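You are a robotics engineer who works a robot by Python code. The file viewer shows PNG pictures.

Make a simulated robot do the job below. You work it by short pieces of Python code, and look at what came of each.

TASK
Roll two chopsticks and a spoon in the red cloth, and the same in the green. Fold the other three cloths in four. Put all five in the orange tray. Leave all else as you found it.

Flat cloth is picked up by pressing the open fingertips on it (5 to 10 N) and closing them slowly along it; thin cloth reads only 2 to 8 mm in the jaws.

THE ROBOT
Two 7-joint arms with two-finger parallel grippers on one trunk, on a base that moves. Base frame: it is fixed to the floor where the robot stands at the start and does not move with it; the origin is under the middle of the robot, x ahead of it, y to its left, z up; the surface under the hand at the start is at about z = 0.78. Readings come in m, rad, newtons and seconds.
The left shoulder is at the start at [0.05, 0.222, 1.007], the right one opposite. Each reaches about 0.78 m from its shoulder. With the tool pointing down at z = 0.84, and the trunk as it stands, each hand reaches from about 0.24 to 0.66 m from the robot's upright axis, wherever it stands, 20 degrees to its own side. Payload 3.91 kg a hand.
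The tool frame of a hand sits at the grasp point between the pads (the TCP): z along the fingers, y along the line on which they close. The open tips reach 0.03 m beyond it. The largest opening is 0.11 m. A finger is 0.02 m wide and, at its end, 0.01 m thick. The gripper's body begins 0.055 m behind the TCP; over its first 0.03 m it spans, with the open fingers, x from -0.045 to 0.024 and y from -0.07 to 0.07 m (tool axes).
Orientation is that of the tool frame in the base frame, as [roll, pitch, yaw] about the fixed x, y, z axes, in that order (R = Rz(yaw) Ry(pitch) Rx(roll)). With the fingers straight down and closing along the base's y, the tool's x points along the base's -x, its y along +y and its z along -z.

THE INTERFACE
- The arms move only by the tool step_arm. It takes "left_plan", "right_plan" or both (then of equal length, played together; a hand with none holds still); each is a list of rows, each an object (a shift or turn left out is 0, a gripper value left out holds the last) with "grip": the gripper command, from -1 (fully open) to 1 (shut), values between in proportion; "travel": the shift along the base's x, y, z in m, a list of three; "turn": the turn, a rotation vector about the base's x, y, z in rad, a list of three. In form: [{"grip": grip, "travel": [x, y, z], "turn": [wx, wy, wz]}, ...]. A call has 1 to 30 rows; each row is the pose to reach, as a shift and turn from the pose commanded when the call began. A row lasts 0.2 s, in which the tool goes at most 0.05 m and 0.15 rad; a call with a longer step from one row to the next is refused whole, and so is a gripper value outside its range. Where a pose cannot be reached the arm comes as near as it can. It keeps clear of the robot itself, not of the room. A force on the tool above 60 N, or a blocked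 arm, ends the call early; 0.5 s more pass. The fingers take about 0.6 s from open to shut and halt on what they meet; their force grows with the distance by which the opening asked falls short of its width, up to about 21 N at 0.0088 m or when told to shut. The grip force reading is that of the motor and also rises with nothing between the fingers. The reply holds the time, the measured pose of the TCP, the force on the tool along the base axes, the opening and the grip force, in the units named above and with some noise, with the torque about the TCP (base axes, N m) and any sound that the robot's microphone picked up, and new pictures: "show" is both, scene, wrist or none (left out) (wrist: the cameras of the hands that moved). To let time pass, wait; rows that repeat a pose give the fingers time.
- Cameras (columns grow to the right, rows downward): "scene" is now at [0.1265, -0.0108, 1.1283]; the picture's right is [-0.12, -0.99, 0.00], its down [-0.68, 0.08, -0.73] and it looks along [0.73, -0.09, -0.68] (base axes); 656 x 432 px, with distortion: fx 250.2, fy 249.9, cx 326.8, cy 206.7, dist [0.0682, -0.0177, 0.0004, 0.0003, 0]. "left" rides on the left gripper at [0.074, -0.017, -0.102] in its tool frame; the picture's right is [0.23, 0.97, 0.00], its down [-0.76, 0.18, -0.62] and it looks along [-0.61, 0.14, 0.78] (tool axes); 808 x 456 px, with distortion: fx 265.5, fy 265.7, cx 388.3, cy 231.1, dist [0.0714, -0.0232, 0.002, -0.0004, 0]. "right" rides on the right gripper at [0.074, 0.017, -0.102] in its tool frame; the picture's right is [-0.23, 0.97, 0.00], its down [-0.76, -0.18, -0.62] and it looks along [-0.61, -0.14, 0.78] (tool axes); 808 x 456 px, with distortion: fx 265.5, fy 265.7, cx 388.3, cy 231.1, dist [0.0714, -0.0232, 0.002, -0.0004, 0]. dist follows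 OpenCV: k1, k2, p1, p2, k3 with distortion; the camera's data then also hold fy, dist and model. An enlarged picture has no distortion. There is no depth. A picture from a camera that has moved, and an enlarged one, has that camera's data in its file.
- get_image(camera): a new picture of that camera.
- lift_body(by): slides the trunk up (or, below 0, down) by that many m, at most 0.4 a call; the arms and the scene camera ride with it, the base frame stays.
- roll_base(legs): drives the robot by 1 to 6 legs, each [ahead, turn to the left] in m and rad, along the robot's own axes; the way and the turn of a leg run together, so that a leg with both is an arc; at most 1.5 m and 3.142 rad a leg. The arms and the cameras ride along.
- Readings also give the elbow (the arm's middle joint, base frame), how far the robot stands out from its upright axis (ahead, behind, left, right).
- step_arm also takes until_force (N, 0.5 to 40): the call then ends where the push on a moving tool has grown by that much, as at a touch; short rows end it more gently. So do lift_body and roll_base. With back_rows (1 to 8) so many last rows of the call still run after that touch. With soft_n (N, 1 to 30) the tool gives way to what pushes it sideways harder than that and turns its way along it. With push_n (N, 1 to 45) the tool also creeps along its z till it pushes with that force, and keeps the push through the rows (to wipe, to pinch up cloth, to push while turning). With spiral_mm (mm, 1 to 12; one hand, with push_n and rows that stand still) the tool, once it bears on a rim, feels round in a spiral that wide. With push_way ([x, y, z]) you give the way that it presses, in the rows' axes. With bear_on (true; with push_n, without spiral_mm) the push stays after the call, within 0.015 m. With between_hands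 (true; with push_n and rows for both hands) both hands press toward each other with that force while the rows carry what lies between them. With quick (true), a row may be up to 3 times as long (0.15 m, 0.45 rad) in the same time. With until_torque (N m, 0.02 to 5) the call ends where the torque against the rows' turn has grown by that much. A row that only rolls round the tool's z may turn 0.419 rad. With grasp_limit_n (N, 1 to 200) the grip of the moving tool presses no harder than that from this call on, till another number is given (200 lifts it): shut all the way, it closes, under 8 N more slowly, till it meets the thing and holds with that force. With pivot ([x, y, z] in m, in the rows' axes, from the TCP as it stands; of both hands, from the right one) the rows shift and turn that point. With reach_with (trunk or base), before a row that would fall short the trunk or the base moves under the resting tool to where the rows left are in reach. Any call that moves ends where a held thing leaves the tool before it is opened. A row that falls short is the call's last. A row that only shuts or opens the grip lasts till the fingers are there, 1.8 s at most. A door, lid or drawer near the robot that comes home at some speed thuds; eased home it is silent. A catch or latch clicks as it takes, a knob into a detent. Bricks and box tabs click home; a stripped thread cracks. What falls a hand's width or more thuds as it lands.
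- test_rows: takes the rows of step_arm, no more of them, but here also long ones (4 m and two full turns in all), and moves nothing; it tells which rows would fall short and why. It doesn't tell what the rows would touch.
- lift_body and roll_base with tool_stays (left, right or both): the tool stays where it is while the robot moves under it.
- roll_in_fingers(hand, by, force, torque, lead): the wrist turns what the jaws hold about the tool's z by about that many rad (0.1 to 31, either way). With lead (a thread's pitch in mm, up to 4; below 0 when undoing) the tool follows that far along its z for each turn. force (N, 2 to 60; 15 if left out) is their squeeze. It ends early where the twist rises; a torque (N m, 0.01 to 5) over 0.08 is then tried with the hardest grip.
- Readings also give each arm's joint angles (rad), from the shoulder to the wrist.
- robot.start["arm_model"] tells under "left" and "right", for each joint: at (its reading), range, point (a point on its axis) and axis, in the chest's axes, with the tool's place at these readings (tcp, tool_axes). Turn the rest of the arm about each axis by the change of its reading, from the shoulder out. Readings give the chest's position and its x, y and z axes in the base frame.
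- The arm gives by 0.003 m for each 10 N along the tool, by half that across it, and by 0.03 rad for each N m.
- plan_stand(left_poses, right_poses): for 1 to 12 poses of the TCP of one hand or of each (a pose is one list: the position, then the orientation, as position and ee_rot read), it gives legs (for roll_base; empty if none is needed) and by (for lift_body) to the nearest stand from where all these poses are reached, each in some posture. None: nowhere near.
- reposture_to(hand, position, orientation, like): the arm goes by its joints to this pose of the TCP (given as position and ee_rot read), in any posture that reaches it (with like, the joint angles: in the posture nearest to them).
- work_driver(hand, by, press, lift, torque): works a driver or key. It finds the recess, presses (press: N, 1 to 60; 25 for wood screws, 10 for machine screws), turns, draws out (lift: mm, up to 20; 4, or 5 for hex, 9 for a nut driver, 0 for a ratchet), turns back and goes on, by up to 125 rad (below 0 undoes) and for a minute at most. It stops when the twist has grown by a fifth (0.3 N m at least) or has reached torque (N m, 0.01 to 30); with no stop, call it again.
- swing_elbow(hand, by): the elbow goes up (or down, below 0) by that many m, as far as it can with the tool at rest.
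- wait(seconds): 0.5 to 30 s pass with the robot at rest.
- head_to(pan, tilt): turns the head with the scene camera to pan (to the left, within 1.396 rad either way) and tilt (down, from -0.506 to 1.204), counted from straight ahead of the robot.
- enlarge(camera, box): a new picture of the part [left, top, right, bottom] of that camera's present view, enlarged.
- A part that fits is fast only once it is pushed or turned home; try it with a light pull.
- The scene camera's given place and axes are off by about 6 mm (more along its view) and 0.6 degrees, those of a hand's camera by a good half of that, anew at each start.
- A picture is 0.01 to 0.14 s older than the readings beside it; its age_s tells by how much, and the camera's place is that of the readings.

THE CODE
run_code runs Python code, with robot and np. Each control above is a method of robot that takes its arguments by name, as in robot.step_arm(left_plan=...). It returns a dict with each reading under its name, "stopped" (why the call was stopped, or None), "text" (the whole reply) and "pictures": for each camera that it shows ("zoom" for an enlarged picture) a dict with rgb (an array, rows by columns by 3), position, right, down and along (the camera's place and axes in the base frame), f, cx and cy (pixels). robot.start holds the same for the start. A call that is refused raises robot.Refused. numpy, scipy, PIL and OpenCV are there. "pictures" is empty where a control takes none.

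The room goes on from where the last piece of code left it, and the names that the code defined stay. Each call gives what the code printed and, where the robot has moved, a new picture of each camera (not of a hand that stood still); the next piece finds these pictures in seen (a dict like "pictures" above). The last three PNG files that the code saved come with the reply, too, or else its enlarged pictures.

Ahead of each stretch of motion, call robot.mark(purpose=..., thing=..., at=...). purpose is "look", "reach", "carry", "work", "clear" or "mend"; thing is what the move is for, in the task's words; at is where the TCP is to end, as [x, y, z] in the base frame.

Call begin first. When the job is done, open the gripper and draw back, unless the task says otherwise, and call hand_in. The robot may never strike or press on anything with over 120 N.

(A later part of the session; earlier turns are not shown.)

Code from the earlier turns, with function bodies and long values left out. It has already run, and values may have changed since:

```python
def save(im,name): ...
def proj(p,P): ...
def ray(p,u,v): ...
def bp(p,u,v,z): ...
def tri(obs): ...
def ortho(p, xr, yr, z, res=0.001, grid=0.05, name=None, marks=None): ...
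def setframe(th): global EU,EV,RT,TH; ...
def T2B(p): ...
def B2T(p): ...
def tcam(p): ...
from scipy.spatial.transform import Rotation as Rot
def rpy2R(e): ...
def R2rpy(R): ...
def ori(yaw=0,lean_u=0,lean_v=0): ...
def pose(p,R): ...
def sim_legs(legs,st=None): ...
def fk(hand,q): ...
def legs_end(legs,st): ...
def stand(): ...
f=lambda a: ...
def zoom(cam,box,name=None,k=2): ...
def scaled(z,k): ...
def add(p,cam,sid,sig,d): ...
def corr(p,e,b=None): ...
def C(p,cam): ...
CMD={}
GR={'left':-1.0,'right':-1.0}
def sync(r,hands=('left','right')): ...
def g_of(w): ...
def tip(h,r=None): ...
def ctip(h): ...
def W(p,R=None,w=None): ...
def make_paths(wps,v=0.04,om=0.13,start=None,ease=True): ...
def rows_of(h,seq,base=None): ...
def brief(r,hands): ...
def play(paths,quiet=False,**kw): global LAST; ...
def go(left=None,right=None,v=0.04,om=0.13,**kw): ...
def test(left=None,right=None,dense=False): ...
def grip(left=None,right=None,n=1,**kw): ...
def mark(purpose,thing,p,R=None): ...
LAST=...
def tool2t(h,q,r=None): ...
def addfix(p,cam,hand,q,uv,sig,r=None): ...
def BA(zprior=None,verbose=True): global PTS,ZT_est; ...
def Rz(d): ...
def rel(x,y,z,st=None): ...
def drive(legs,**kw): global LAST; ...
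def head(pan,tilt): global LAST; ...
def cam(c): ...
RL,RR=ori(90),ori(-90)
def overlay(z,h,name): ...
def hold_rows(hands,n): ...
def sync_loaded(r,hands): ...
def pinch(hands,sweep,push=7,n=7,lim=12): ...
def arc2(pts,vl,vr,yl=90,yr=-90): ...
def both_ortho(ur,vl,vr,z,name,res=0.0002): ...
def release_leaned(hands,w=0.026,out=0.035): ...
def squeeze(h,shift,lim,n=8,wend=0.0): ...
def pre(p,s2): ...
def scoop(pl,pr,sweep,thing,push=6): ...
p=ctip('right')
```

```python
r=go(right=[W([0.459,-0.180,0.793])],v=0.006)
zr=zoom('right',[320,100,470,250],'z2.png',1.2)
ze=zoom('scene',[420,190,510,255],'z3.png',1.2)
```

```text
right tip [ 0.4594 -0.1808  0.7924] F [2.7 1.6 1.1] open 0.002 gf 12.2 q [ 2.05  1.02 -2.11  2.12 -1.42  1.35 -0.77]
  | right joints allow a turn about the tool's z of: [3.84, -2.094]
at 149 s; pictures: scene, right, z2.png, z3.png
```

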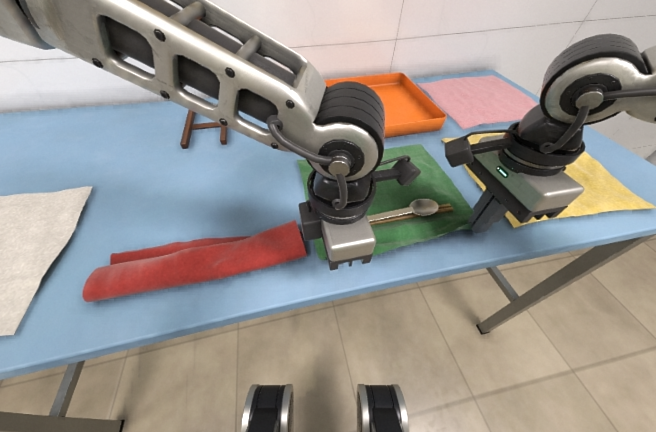

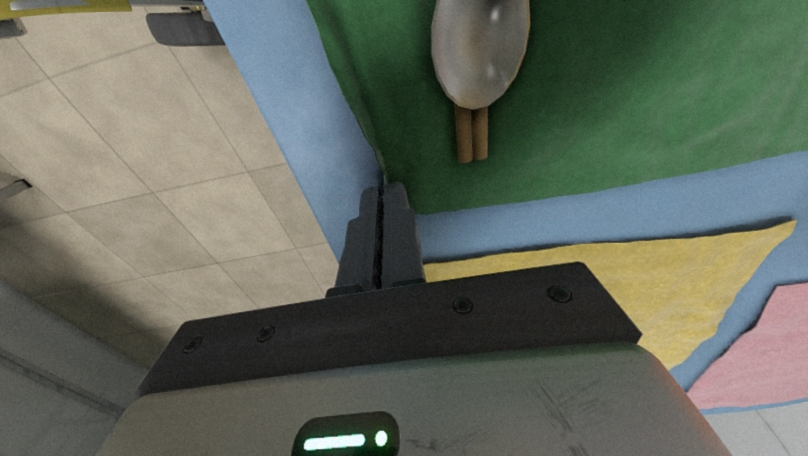

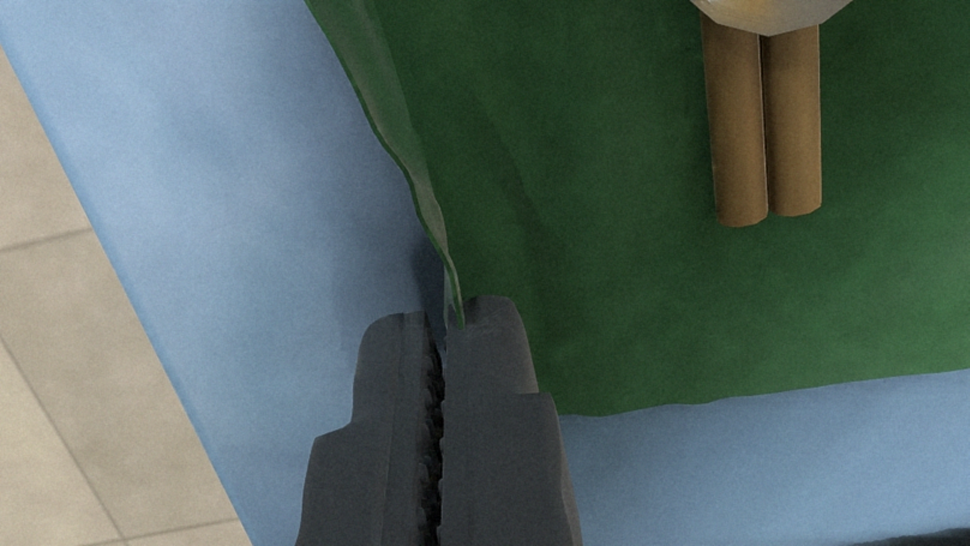

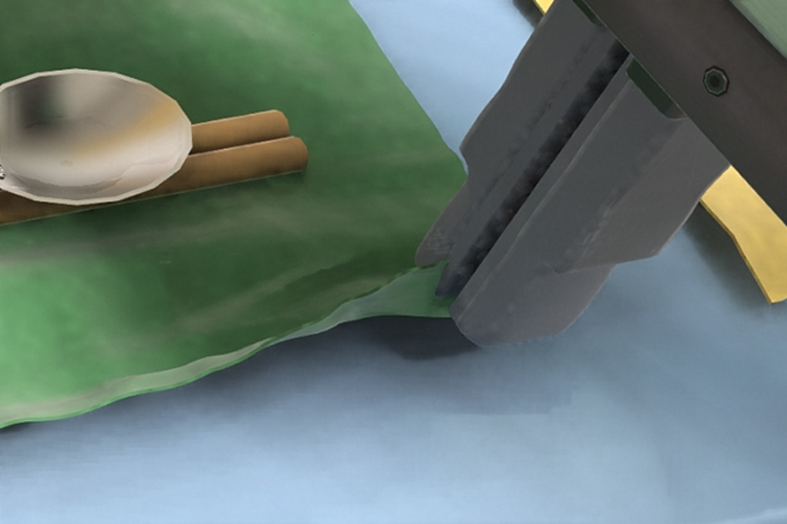

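```python
pL=[(0.461,0.796,-3),(0.477,0.814,-15),(0.499,0.821,-28)]
pR=[(0.463,0.802,-3),(0.479,0.821,-15),(0.502,0.828,-28)]
pL2=[(0.517,0.815,-38),(0.527,0.806,-42)];pR2=[(0.524,0.819,-38),(0.535,0.806,-42)]
mk=lambda pts,v,yaw:[W([u,v,z],ori(yaw,le)) for u,z,le in pts]
if test(left=mk(pL+pL2,0.0475,90),right=mk(pR+pR2,-0.180,-90)):
    mark('work','green cloth',[0.535,-0.18,0.806],ori(-90,-42))
    r=go(left=mk(pL+pL2,0.0475,90),right=mk(pR+pR2,-0.180,-90),v=0.009,om=0.1)
    ze=zoom('scene',[290,150,510,280],'z3.png',1.6)
    both_ortho((0.47,0.59),(-0.04,0.10),(-0.23,-0.09),0.786,'o1.png')
```

```text
every row is in reach
left tip [0.5269 0.0481 0.8055] F [1.1 2.9 1. ] open 0.002 gf 12.8 q [ 1.61  0.15 -1.79  1.11 -0.77  1.71 -0.42]
right tip [ 0.5348 -0.1807  0.8055] F [ 1.2 -0.1 -0.7] open 0.002 gf 12.2 q [ 1.73  0.34 -2.1   0.94 -0.96  2.   -1.27]
  | left joints allow a turn about the tool's z of: [2.618, -3.84] / right joints allow a turn about the tool's z of: [4.363, -1.745]
at 152 s; pictures: scene, right, left, z3.png, o1.png
```

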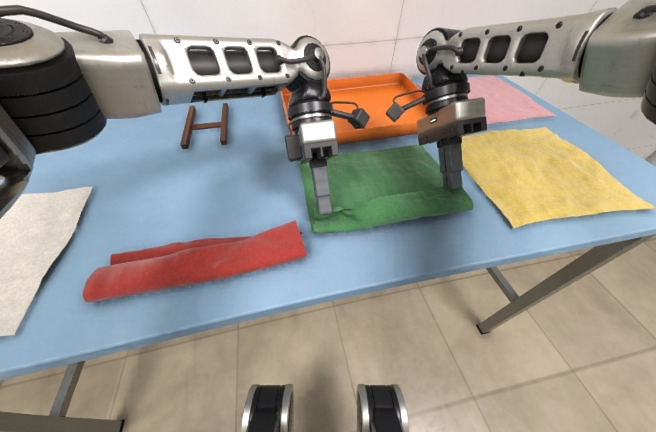

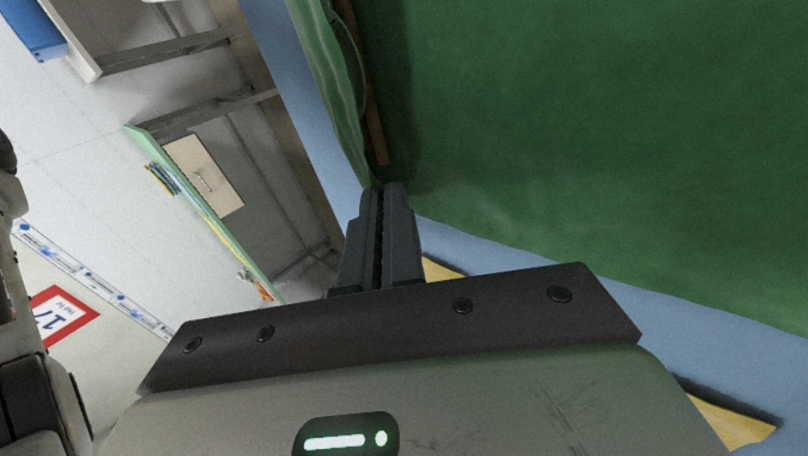

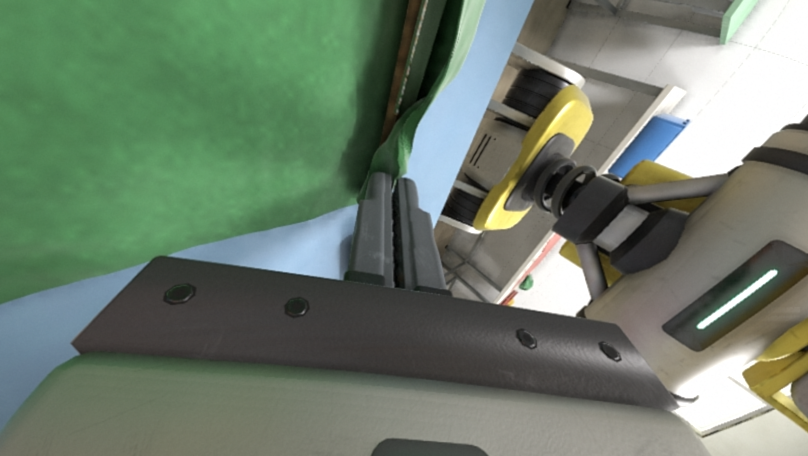

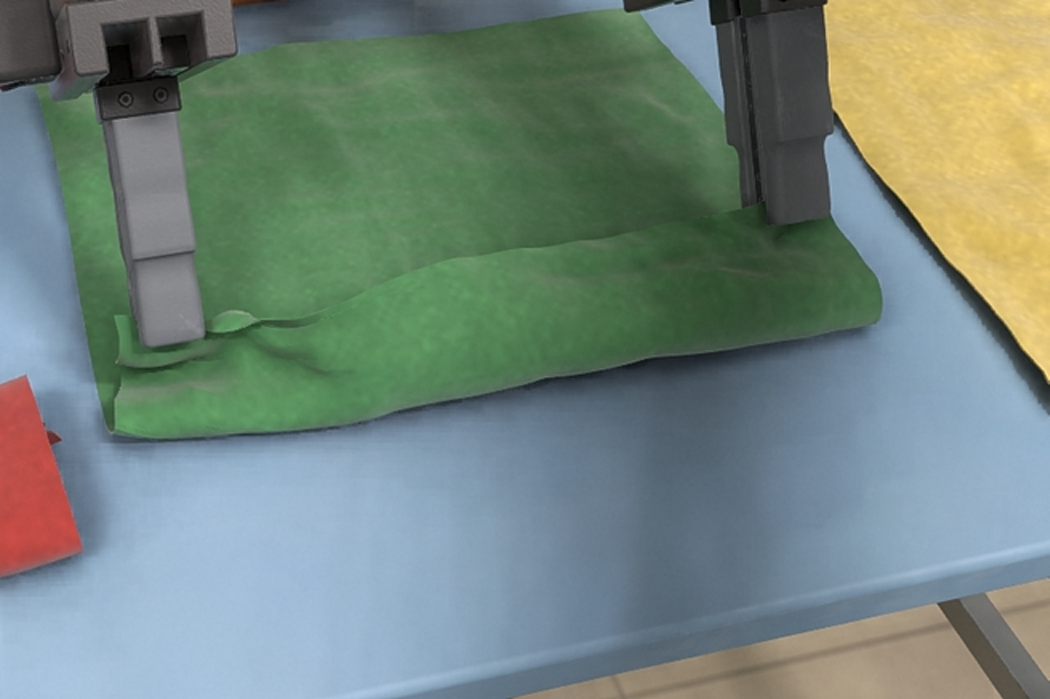

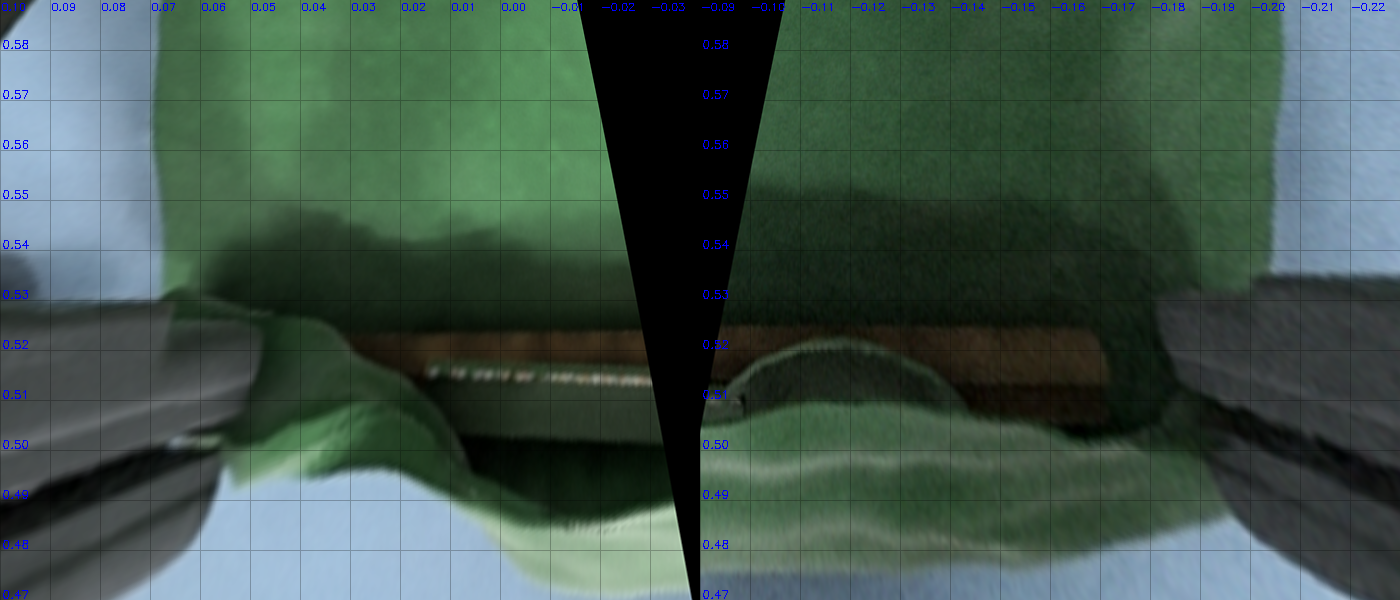

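```python
r=go(left=mk([(0.537,0.800,-40)],0.0475,90),right=mk([(0.546,0.799,-39)],-0.180,-90),v=0.005,om=0.1)
wp=release_leaned(['left','right'],w=0.02,out=0.025)
wp['left'][1]=W(wp['left'][1][0],ori(90,-33)); wp['right'][1]=W(wp['right'][1][0],ori(-90,-31))
wl=[W([0.66,0.048,0.825],ori(90,-10),0.024),W([0.687,0.048,0.795],RL)]
wr=[W([0.66,-0.18,0.825],ori(-90,-10),0.024),W([0.686,-0.18,0.795],RR)]
if test(left=wp['left']+wl,right=wp['right']+wr):
    mark('clear','green cloth',wp['right'][-1][0],CMD['right'][1])
    r=go(**wp,v=[0.003,0.01],quiet=True)
    mark('reach','far edge of the green cloth',[0.686,-0.18,0.781],RR)
    r=go(left=wl,right=wr,v=[0.03,0.02])
    ze=zoom('scene',[290,140,510,270],'z3.png',1.6)
    both_ortho((0.47,0.73),(-0.06,0.10),(-0.23,-0.07),0.781,'o1.png',0.0003)
```

```text
left tip [0.5373 0.0482 0.7991] F [-0.4  1.7  1.1] open 0.002 gf 12.3 q [ 1.61  0.14 -1.8   1.08 -0.8   1.71 -0.45]
right tip [ 0.5463 -0.181   0.7987] F [-0.2  1.3  0.1] open 0.002 gf 12.5 q [ 1.72  0.33 -2.09  0.91 -0.98  1.96 -1.29]
  | left joints allow a turn about the tool's z of: [2.618, -3.84] / right joints allow a turn about the tool's z of: [4.363, -1.745]
every row is in reach
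left tip [0.6875 0.0486 0.7944] F [-1.6  0.   1.2] open 0.023 gf 0.0 q [ 1.78  0.11 -1.95  1.04 -1.21  1.39 -0.5 ]
right tip [ 0.6864 -0.1809  0.7943] F [ 1.2 -0.5  1.7] open 0.023 gf 0.1 q [ 1.78  0.34 -2.04  0.9  -1.16  1.4  -1.3 ]
  | left joints allow a turn about the tool's z of: [2.443, -3.665] / right joints allow a turn about the tool's z of: [4.363, -1.745]
at 157 s; pictures: scene, right, left, z3.png, o1.png
```

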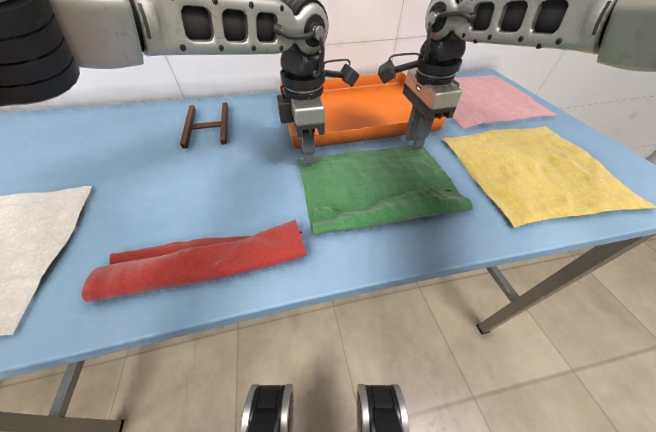

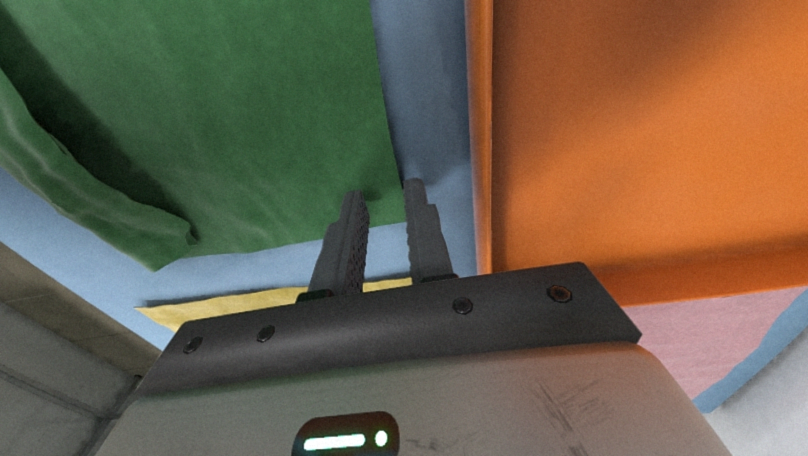

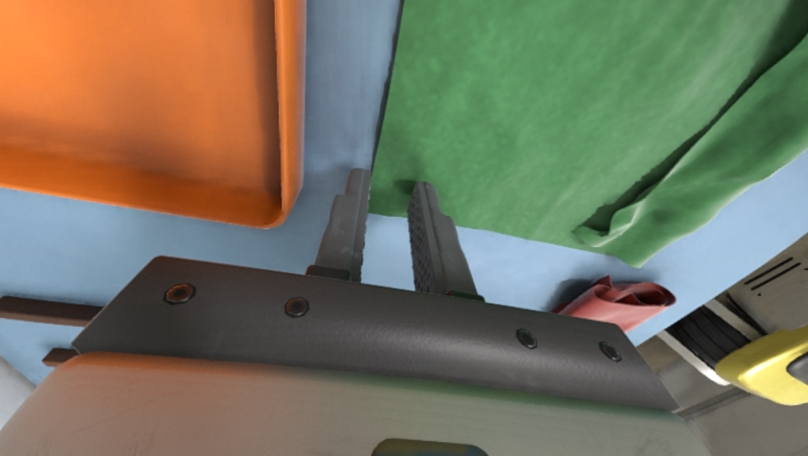

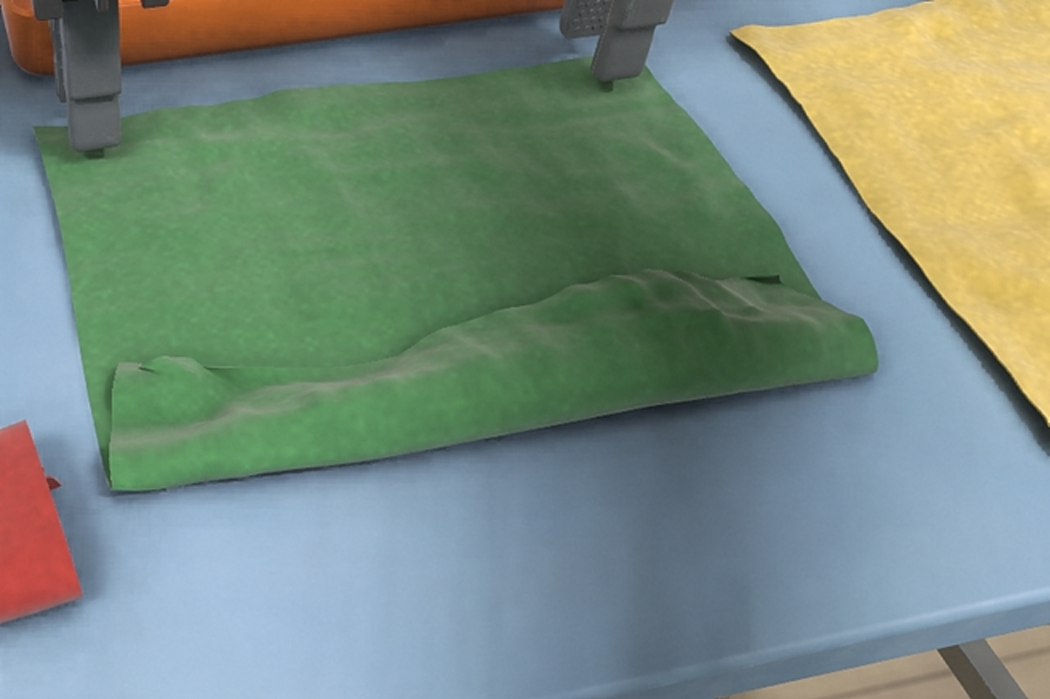

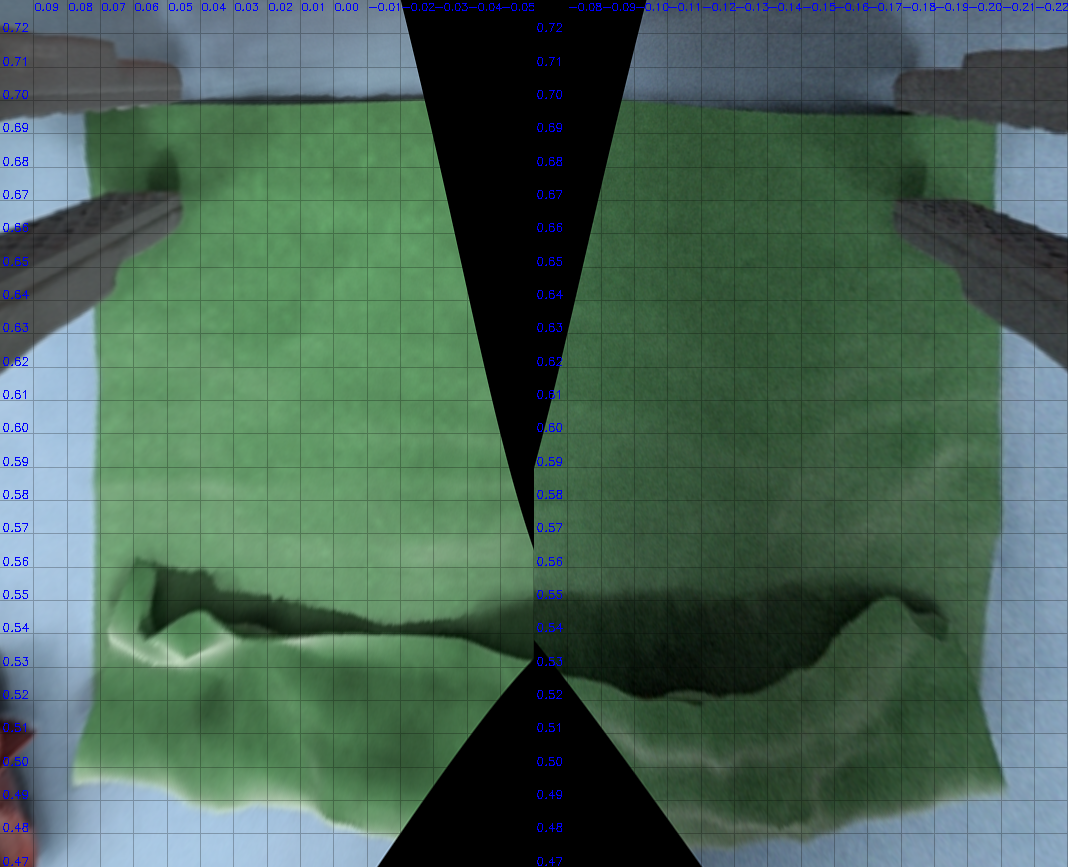

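```python
z_=zoom('left',[560,240,700,345],'z3.png',1.0)
r=scoop([0.6825,0.048,0.7815],[0.679,-0.180,0.7815],[-1,0,0],'far edge of the green cloth',push=7)
zl=zoom('left',[290,80,490,250],'z1.png',1.0); zr=zoom('right',[290,80,490,250],'z2.png',1.0)
```

```text
left tip [0.6827 0.0487 0.7811] F [-0.1  0.1  7. ] open 0.023 gf 0.0 q [ 1.76  0.12 -1.96  1.07 -1.22  1.36 -0.48]
right tip [ 0.6798 -0.1807  0.7812] F [ 0.8 -1.2  6.5] open 0.023 gf 0.2 q [ 1.77  0.36 -2.05  0.96 -1.18  1.37 -1.27]
  | left joints allow a turn about the tool's z of: [2.443, -3.665] / right joints allow a turn about the tool's z of: [4.363, -1.745]
left tip [0.6728 0.0482 0.7811] F [ 2.2 -1.3  5.6] open 0.0017 gf 13.5 q [ 1.78  0.13 -1.96  1.13 -1.23  1.35 -0.43]
right tip [ 0.6696 -0.1805  0.7812] F [-0.1  1.8  7.5] open 0.0 gf 2.5 q [ 1.79  0.4  -2.05  1.04 -1.19  1.35 -1.24]
  | left joints allow a turn about the tool's z of: [2.618, -3.665] / right joints allow a turn about the tool's z of: [4.363, -1.745]
at 165 s; pictures: scene, right, left, z3.png, z1.png, z2.png
```

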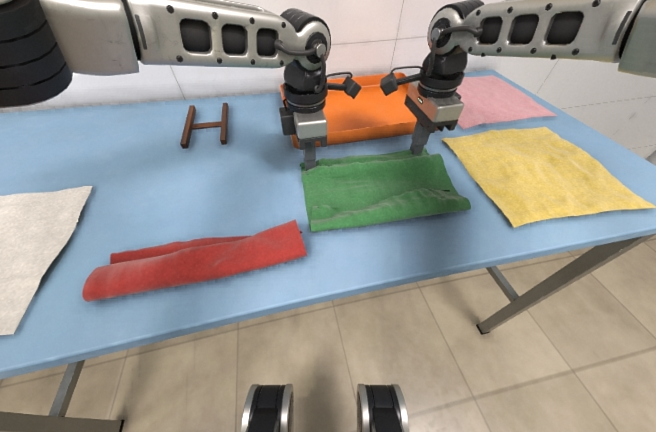

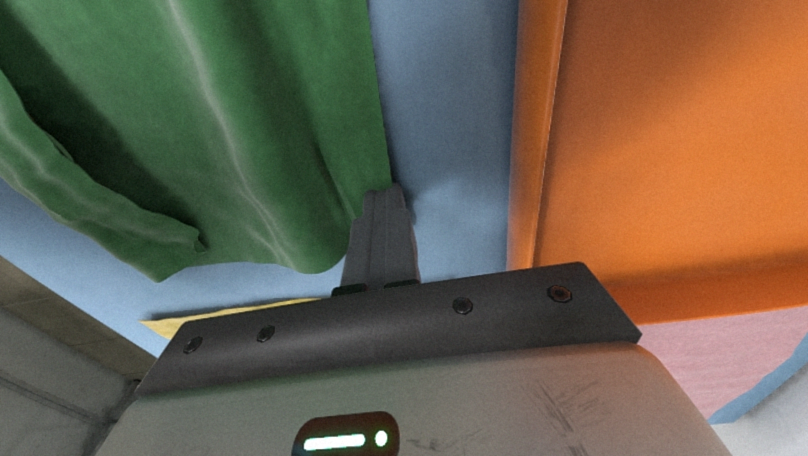

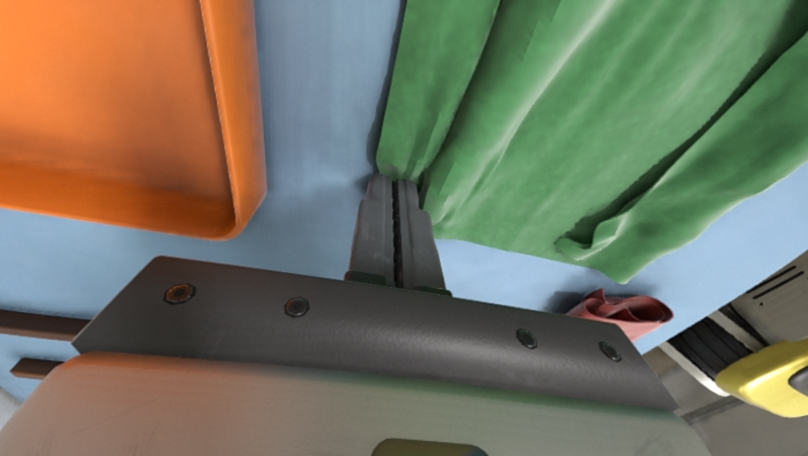

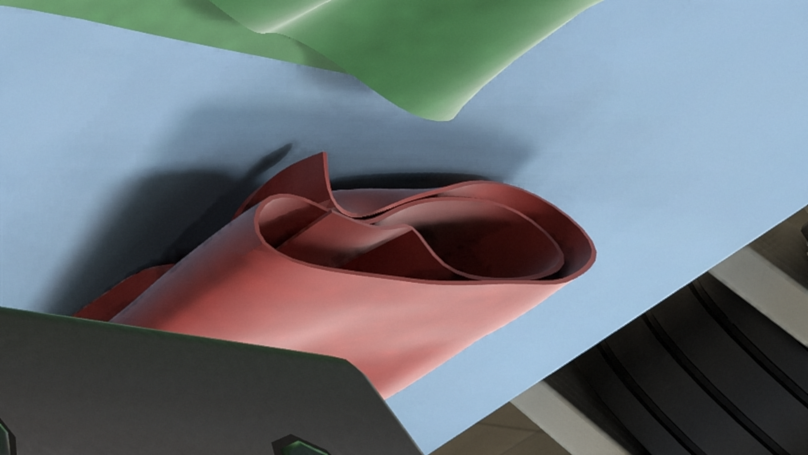

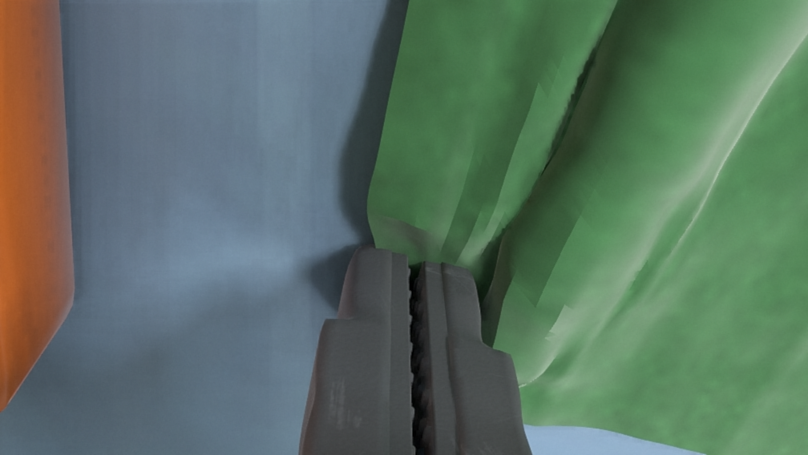

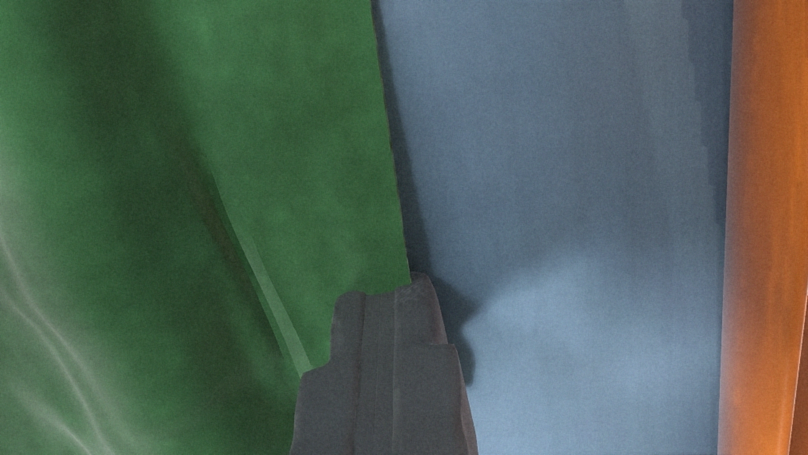

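```python
def tilt(h,r=None):
    r=r or LAST; R=RT.T@rpy2R(r[h+'_ee_rot']); z=R[:,2]; return np.round(np.degrees([np.arctan2(z[0],-z[2]),np.arctan2(z[1],-z[2])]),2)
for h in ('left','right'): print(h,tilt(h),np.round(B2T(LAST[h+'_torque']),3),np.round(B2T(LAST[h+'_wrist_force']),1))
both_ortho((0.58,0.73),(-0.04,0.10),(-0.23,-0.09),0.781,'o1.png',0.00022)
ze=zoom('scene',[290,120,490,240],'z3.png',1.6)
```

```text
left [0.21 0.11] [ 0.024  0.227 -0.07 ] [ 2.2 -1.3  5.6]
right [-0.32 -0.11] [-0.037 -0.085 -0.13 ] [-0.1  1.8  7.5]
at 165 s; pictures: o1.png, z3.png
```

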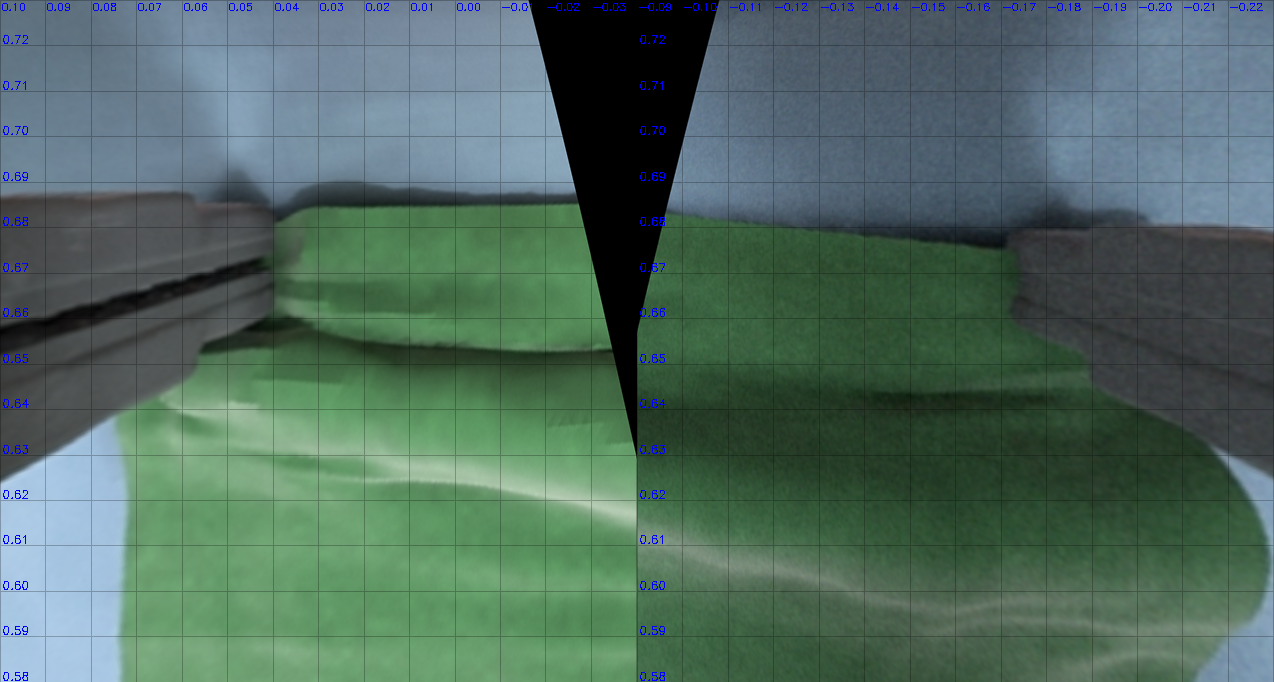

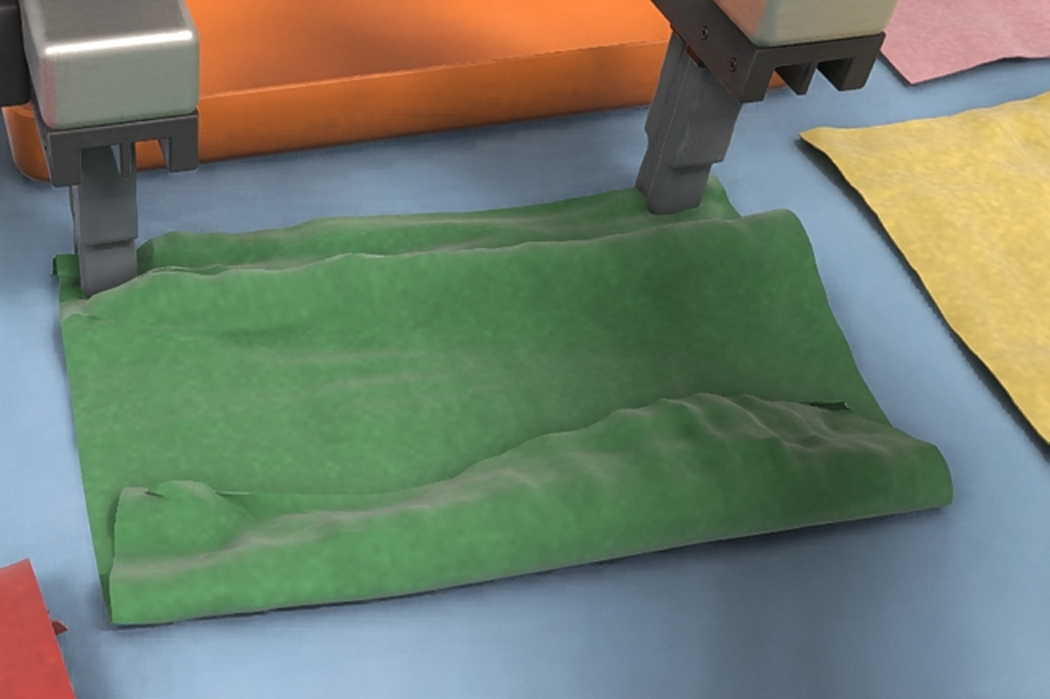

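```python
def level_press(hands,push=9,want=None,tol=0.15):
    """press with push N and keep the closing line level (or at the wanted slope, deg)"""
    r=play(hold_rows(hands,4),push_n=push,quiet=True); sync_loaded(r,hands)
    for it in range(2):
        paths={};need=False
        for h in hands:
            R=rpy2R(LAST[h+'_ee_rot']); y=R[:,1]; err=np.arcsin(y[2])-np.radians(0 if want is None else want[h])
            ax=np.cross(y,[0,0,1.]); ax/=np.linalg.norm(ax)
            if abs(np.degrees(err))>tol: need=True; Rn=Rot.from_rotvec(-ax*err).as_matrix()@CMD[h][1]
            else: Rn=CMD[h][1]
            print(h,'slope',round(np.degrees(err),2),end='; ')
            paths[h]=[(CMD[h][0],Rn,GR[h])]*2
        if not need: break
        r=play(paths,push_n=push,quiet=True); sync_loaded(r,hands)
    print(); brief(r,hands); return r
def pinch_even(hands,push=9,step=0.004,lim=12):
    paths={}
    n=max(4,int(LAST[hands[0]+'_opening']/step))
    for h in hands:
        w0=LAST[h+'_opening']
        paths[h]=[(CMD[h][0],CMD[h][1],g_of(w)) for w in list(np.linspace(w0,0.0,n+1)[1:])+[0,0]]
    r=play(paths,push_n=push,grasp_limit_n=lim); sync_loaded(r,hands); return r
mark('mend','far edge of the green cloth',[0.657,-0.180,0.781],RR)
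r=go(right=[W([0.668,-0.180,0.788]),W([0.658,-0.180,0.792],RR,0.027)],v=[0.006,0.004],quiet=True)
ortho(cam('right'),(0.58,0.73),(-0.23,-0.09),0.781,0.00022,0.01,'o1.png')
print(LAST['right_opening'],tilt('right'))
```

```text
0.0272 [-0.38 -0.17]
at 167 s; pictures: scene, right, o1.png
```

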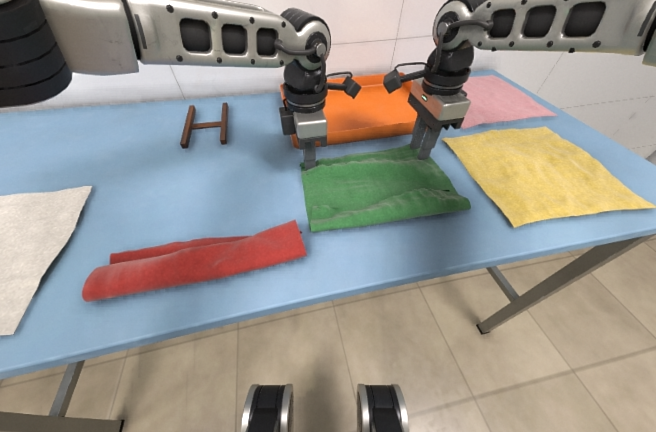

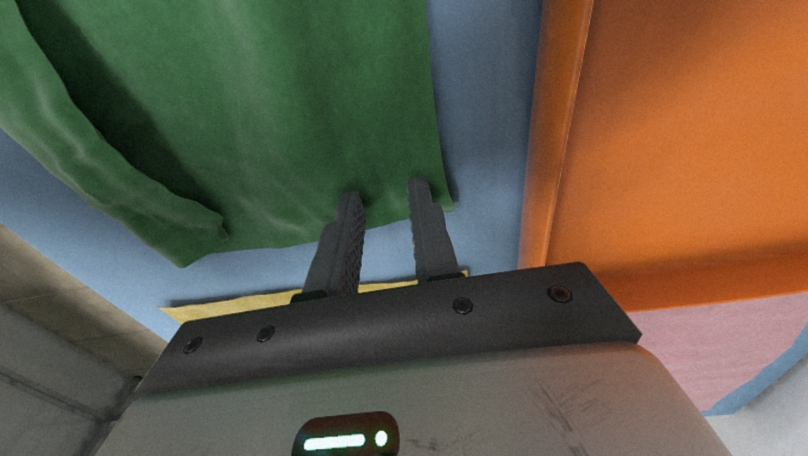

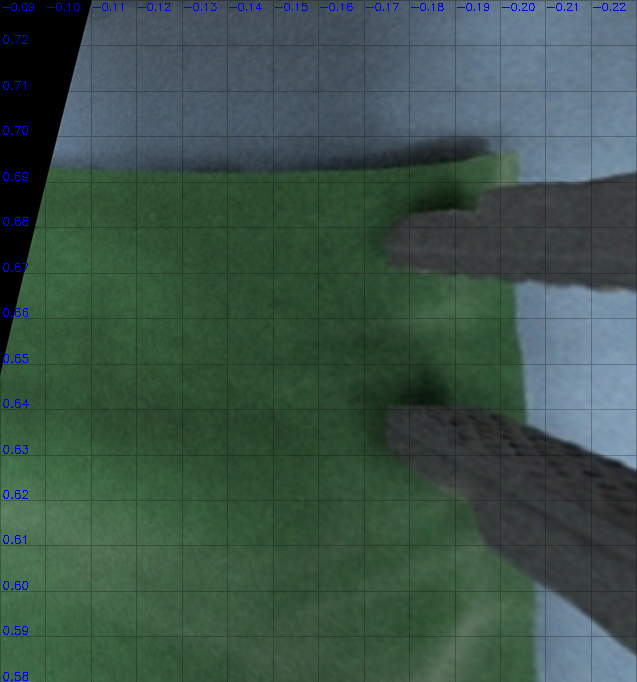

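```python
r=go(right=[W([0.673,-0.180,0.791],ori(-90,0.3)),W([0.674,-0.180,0.7815])],v=0.01,quiet=True)
r=level_press(['right'],9)
r=pinch_even(['right'],9)
zr=zoom('right',[290,80,490,250],'z2.png',1.0)
```

```text
right slope 0.21; right slope 0.21; 
right tip [ 0.6737 -0.1801  0.7811] F [ 1.6 -1.6  9.4] open 0.0272 gf 0.0 q [ 1.78  0.39 -2.04  1.02 -1.2   1.36 -1.24]
  | right joints allow a turn about the tool's z of: [4.363, -1.745]
right tip [ 0.674  -0.1799  0.7811] F [ 1.1 -1.  10.4] open 0.002 gf 12.6 q [ 1.78  0.39 -2.04  1.01 -1.19  1.36 -1.25]
  | right joints allow a turn about the tool's z of: [4.363, -1.745]
at 174 s; pictures: scene, right, z2.png
```

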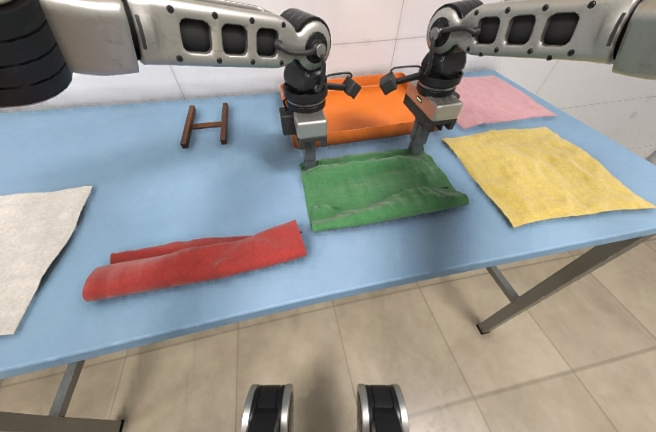

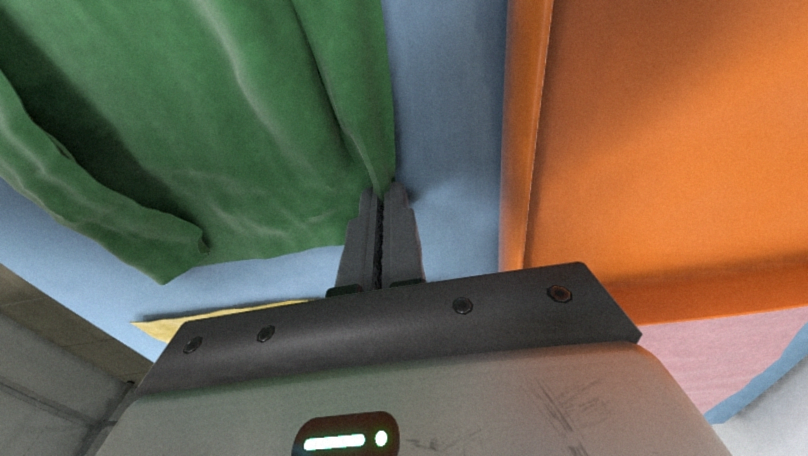

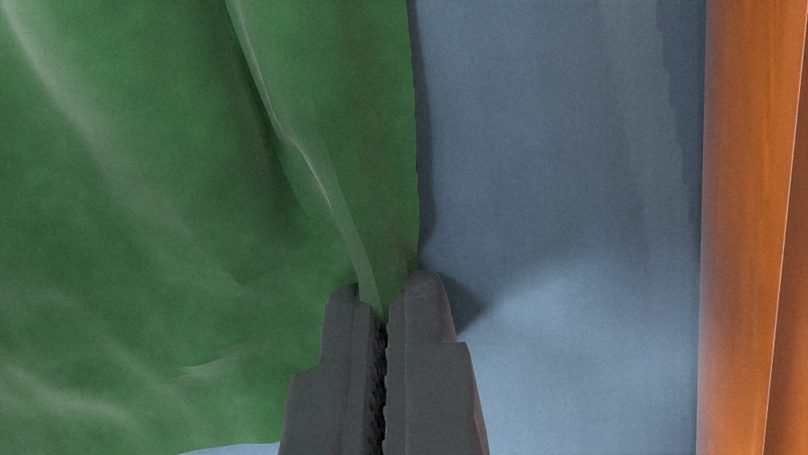

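```python
def over_path(u0,H,L,top=0.0185):
    pts=[(u0-0.004,0.812,0)]
    for a,le in ((42,5),(68,10),(92,12)): pts.append((H+(L-0.004)*np.cos(np.radians(a)),0.781+(L-0.004)*np.sin(np.radians(a)),le))
    L2=L-top-0.002
    for a,le in ((120,10),(148,4),(170,0)): pts.append((H-0.003+L2*np.cos(np.radians(a)),0.80+L2*np.sin(np.radians(a)),le))
    pts.append((H-0.003-L2-0.002,0.794,0))
    return pts
pL=over_path(0.673,0.537,0.142);pR=over_path(0.674,0.540,0.133)
print(np.round(pL,3)[-1],np.round(pR,3)[-1])
wl,wr=mk(pL,0.048,90),mk(pR,-0.180,-90)
if test(left=wl,right=wr):
    mark('work','green cloth',wr[-1][0],wr[-1][1])
    r=go(left=wl,right=wr,v=[0.02]*6+[0.015,0.012],om=0.1)
    both_ortho((0.39,0.59),(-0.05,0.10),(-0.23,-0.08),0.79,'o1.png',0.00025)
```

```text
[0.411 0.794 0.   ] [0.423 0.794 0.   ]
every row is in reach
left tip [0.4102 0.0486 0.7926] F [-1.  -0.1  1.1] open 0.0017 gf 13.3 q [ 2.03  0.1  -1.91  2.07 -1.26  1.12  0.47]
right tip [ 0.4218 -0.1807  0.7914] F [ 0.5 -1.7 -0.5] open 0.002 gf 12.5 q [ 2.08  1.13 -2.13  2.26 -1.46  1.37 -0.72]
  | left joints allow a turn about the tool's z of: [3.491, -3.142] / right joints allow a turn about the tool's z of: [3.665, -2.269]
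at 179 s; pictures: scene, right, left, o1.png
```

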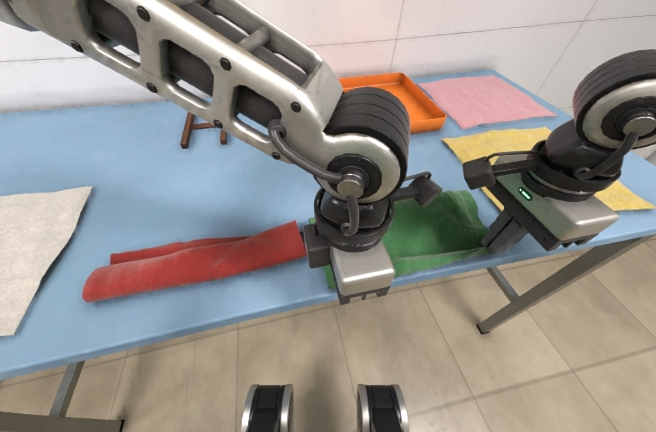

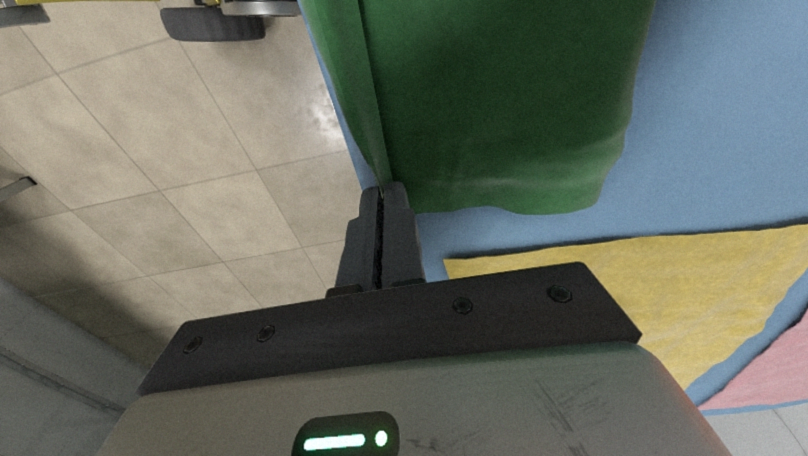

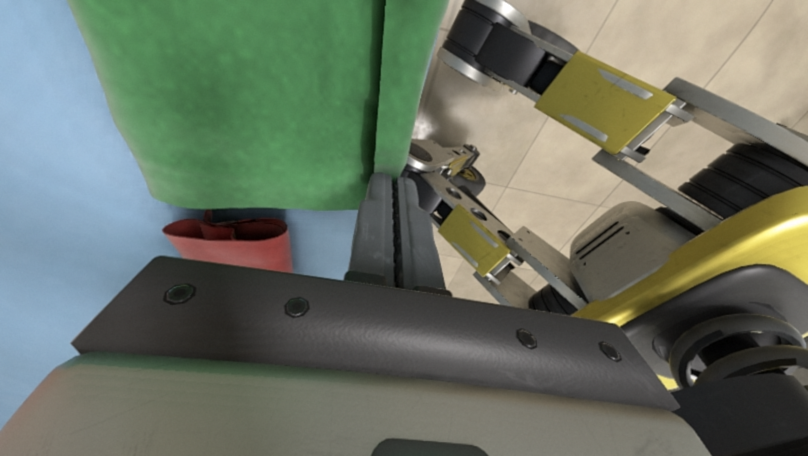

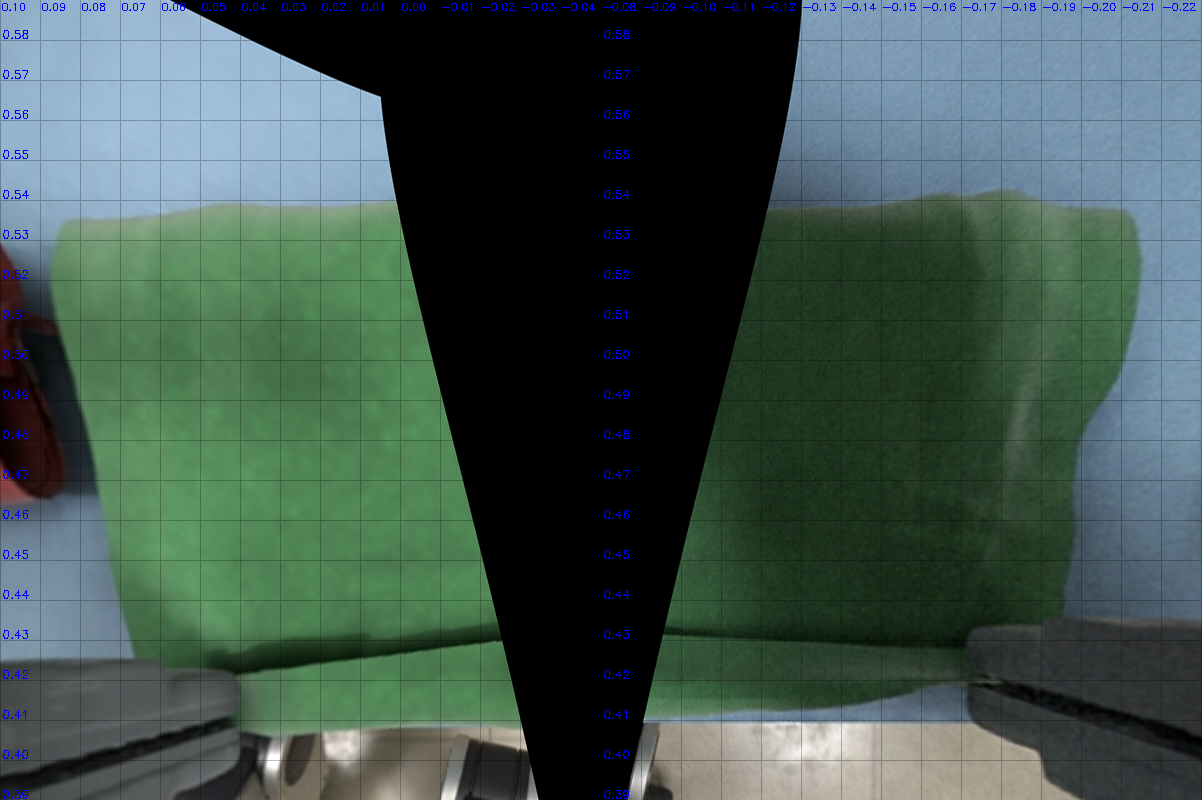

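```python
pl,pr_=ctip('left'),ctip('right')
w1=[W([0.46,-0.13,0.84],None,0.05),W([0.512,-0.066,0.825],RR,0.066)]
w3=[W([0.512,-0.066,0.783]),W([0.60,-0.066,0.885],ori(-90,18)),W([0.48,-0.066,0.80],ori(-90,-30)),W([0.485,-0.066,0.797],ori(-90,-48)),W([0.52,-0.066,0.82],ori(-90,-38))]
l1=[W([0.46,0.14,0.86]),W([0.53,0.22,0.87],None,0.04)]
if test(left=l1+[l1[-1]]*5,right=w1+w3):
    mark('clear','green cloth',pr_+[0,0,0.04],RR)
    r=go(left=[W(pl+[-0.004,0,0.002],None,0.02),W(pl+[-0.004,0,0.035])],right=[W(pr_+[-0.004,0,0.002],None,0.02),W(pr_+[-0.004,0,0.035])],v=[0.002,0.015],quiet=True)
    mark('reach','green roll',[0.515,-0.066,0.783],RR)
    r=go(left=l1,right=w1,v=0.035)
    ortho(cam('right'),(0.37,0.59),(-0.23,0.10),0.79,0.0004,0.01,'o1.png')
    ze=zoom('scene',[290,160,530,310],'z3.png',1.6)
```

```text
every row is in reach
left tip [0.5301 0.2208 0.8682] F [-2.5 -1.5  0.5] open 0.0406 gf 0.1 q [ 2.16  0.83 -1.95  2.13 -1.19  1.44 -0.15]
right tip [ 0.5112 -0.066   0.8226] F [0.8 0.2 1.3] open 0.0664 gf 0.1 q [ 2.01  0.59 -1.97  1.94 -1.27  1.32 -0.55]
  | left joints allow a turn about the tool's z of: [2.793, -3.316] / right joints allow a turn about the tool's z of: [3.84, -2.443]
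at 183 s; pictures: scene, right, left, o1.png, z3.png
```

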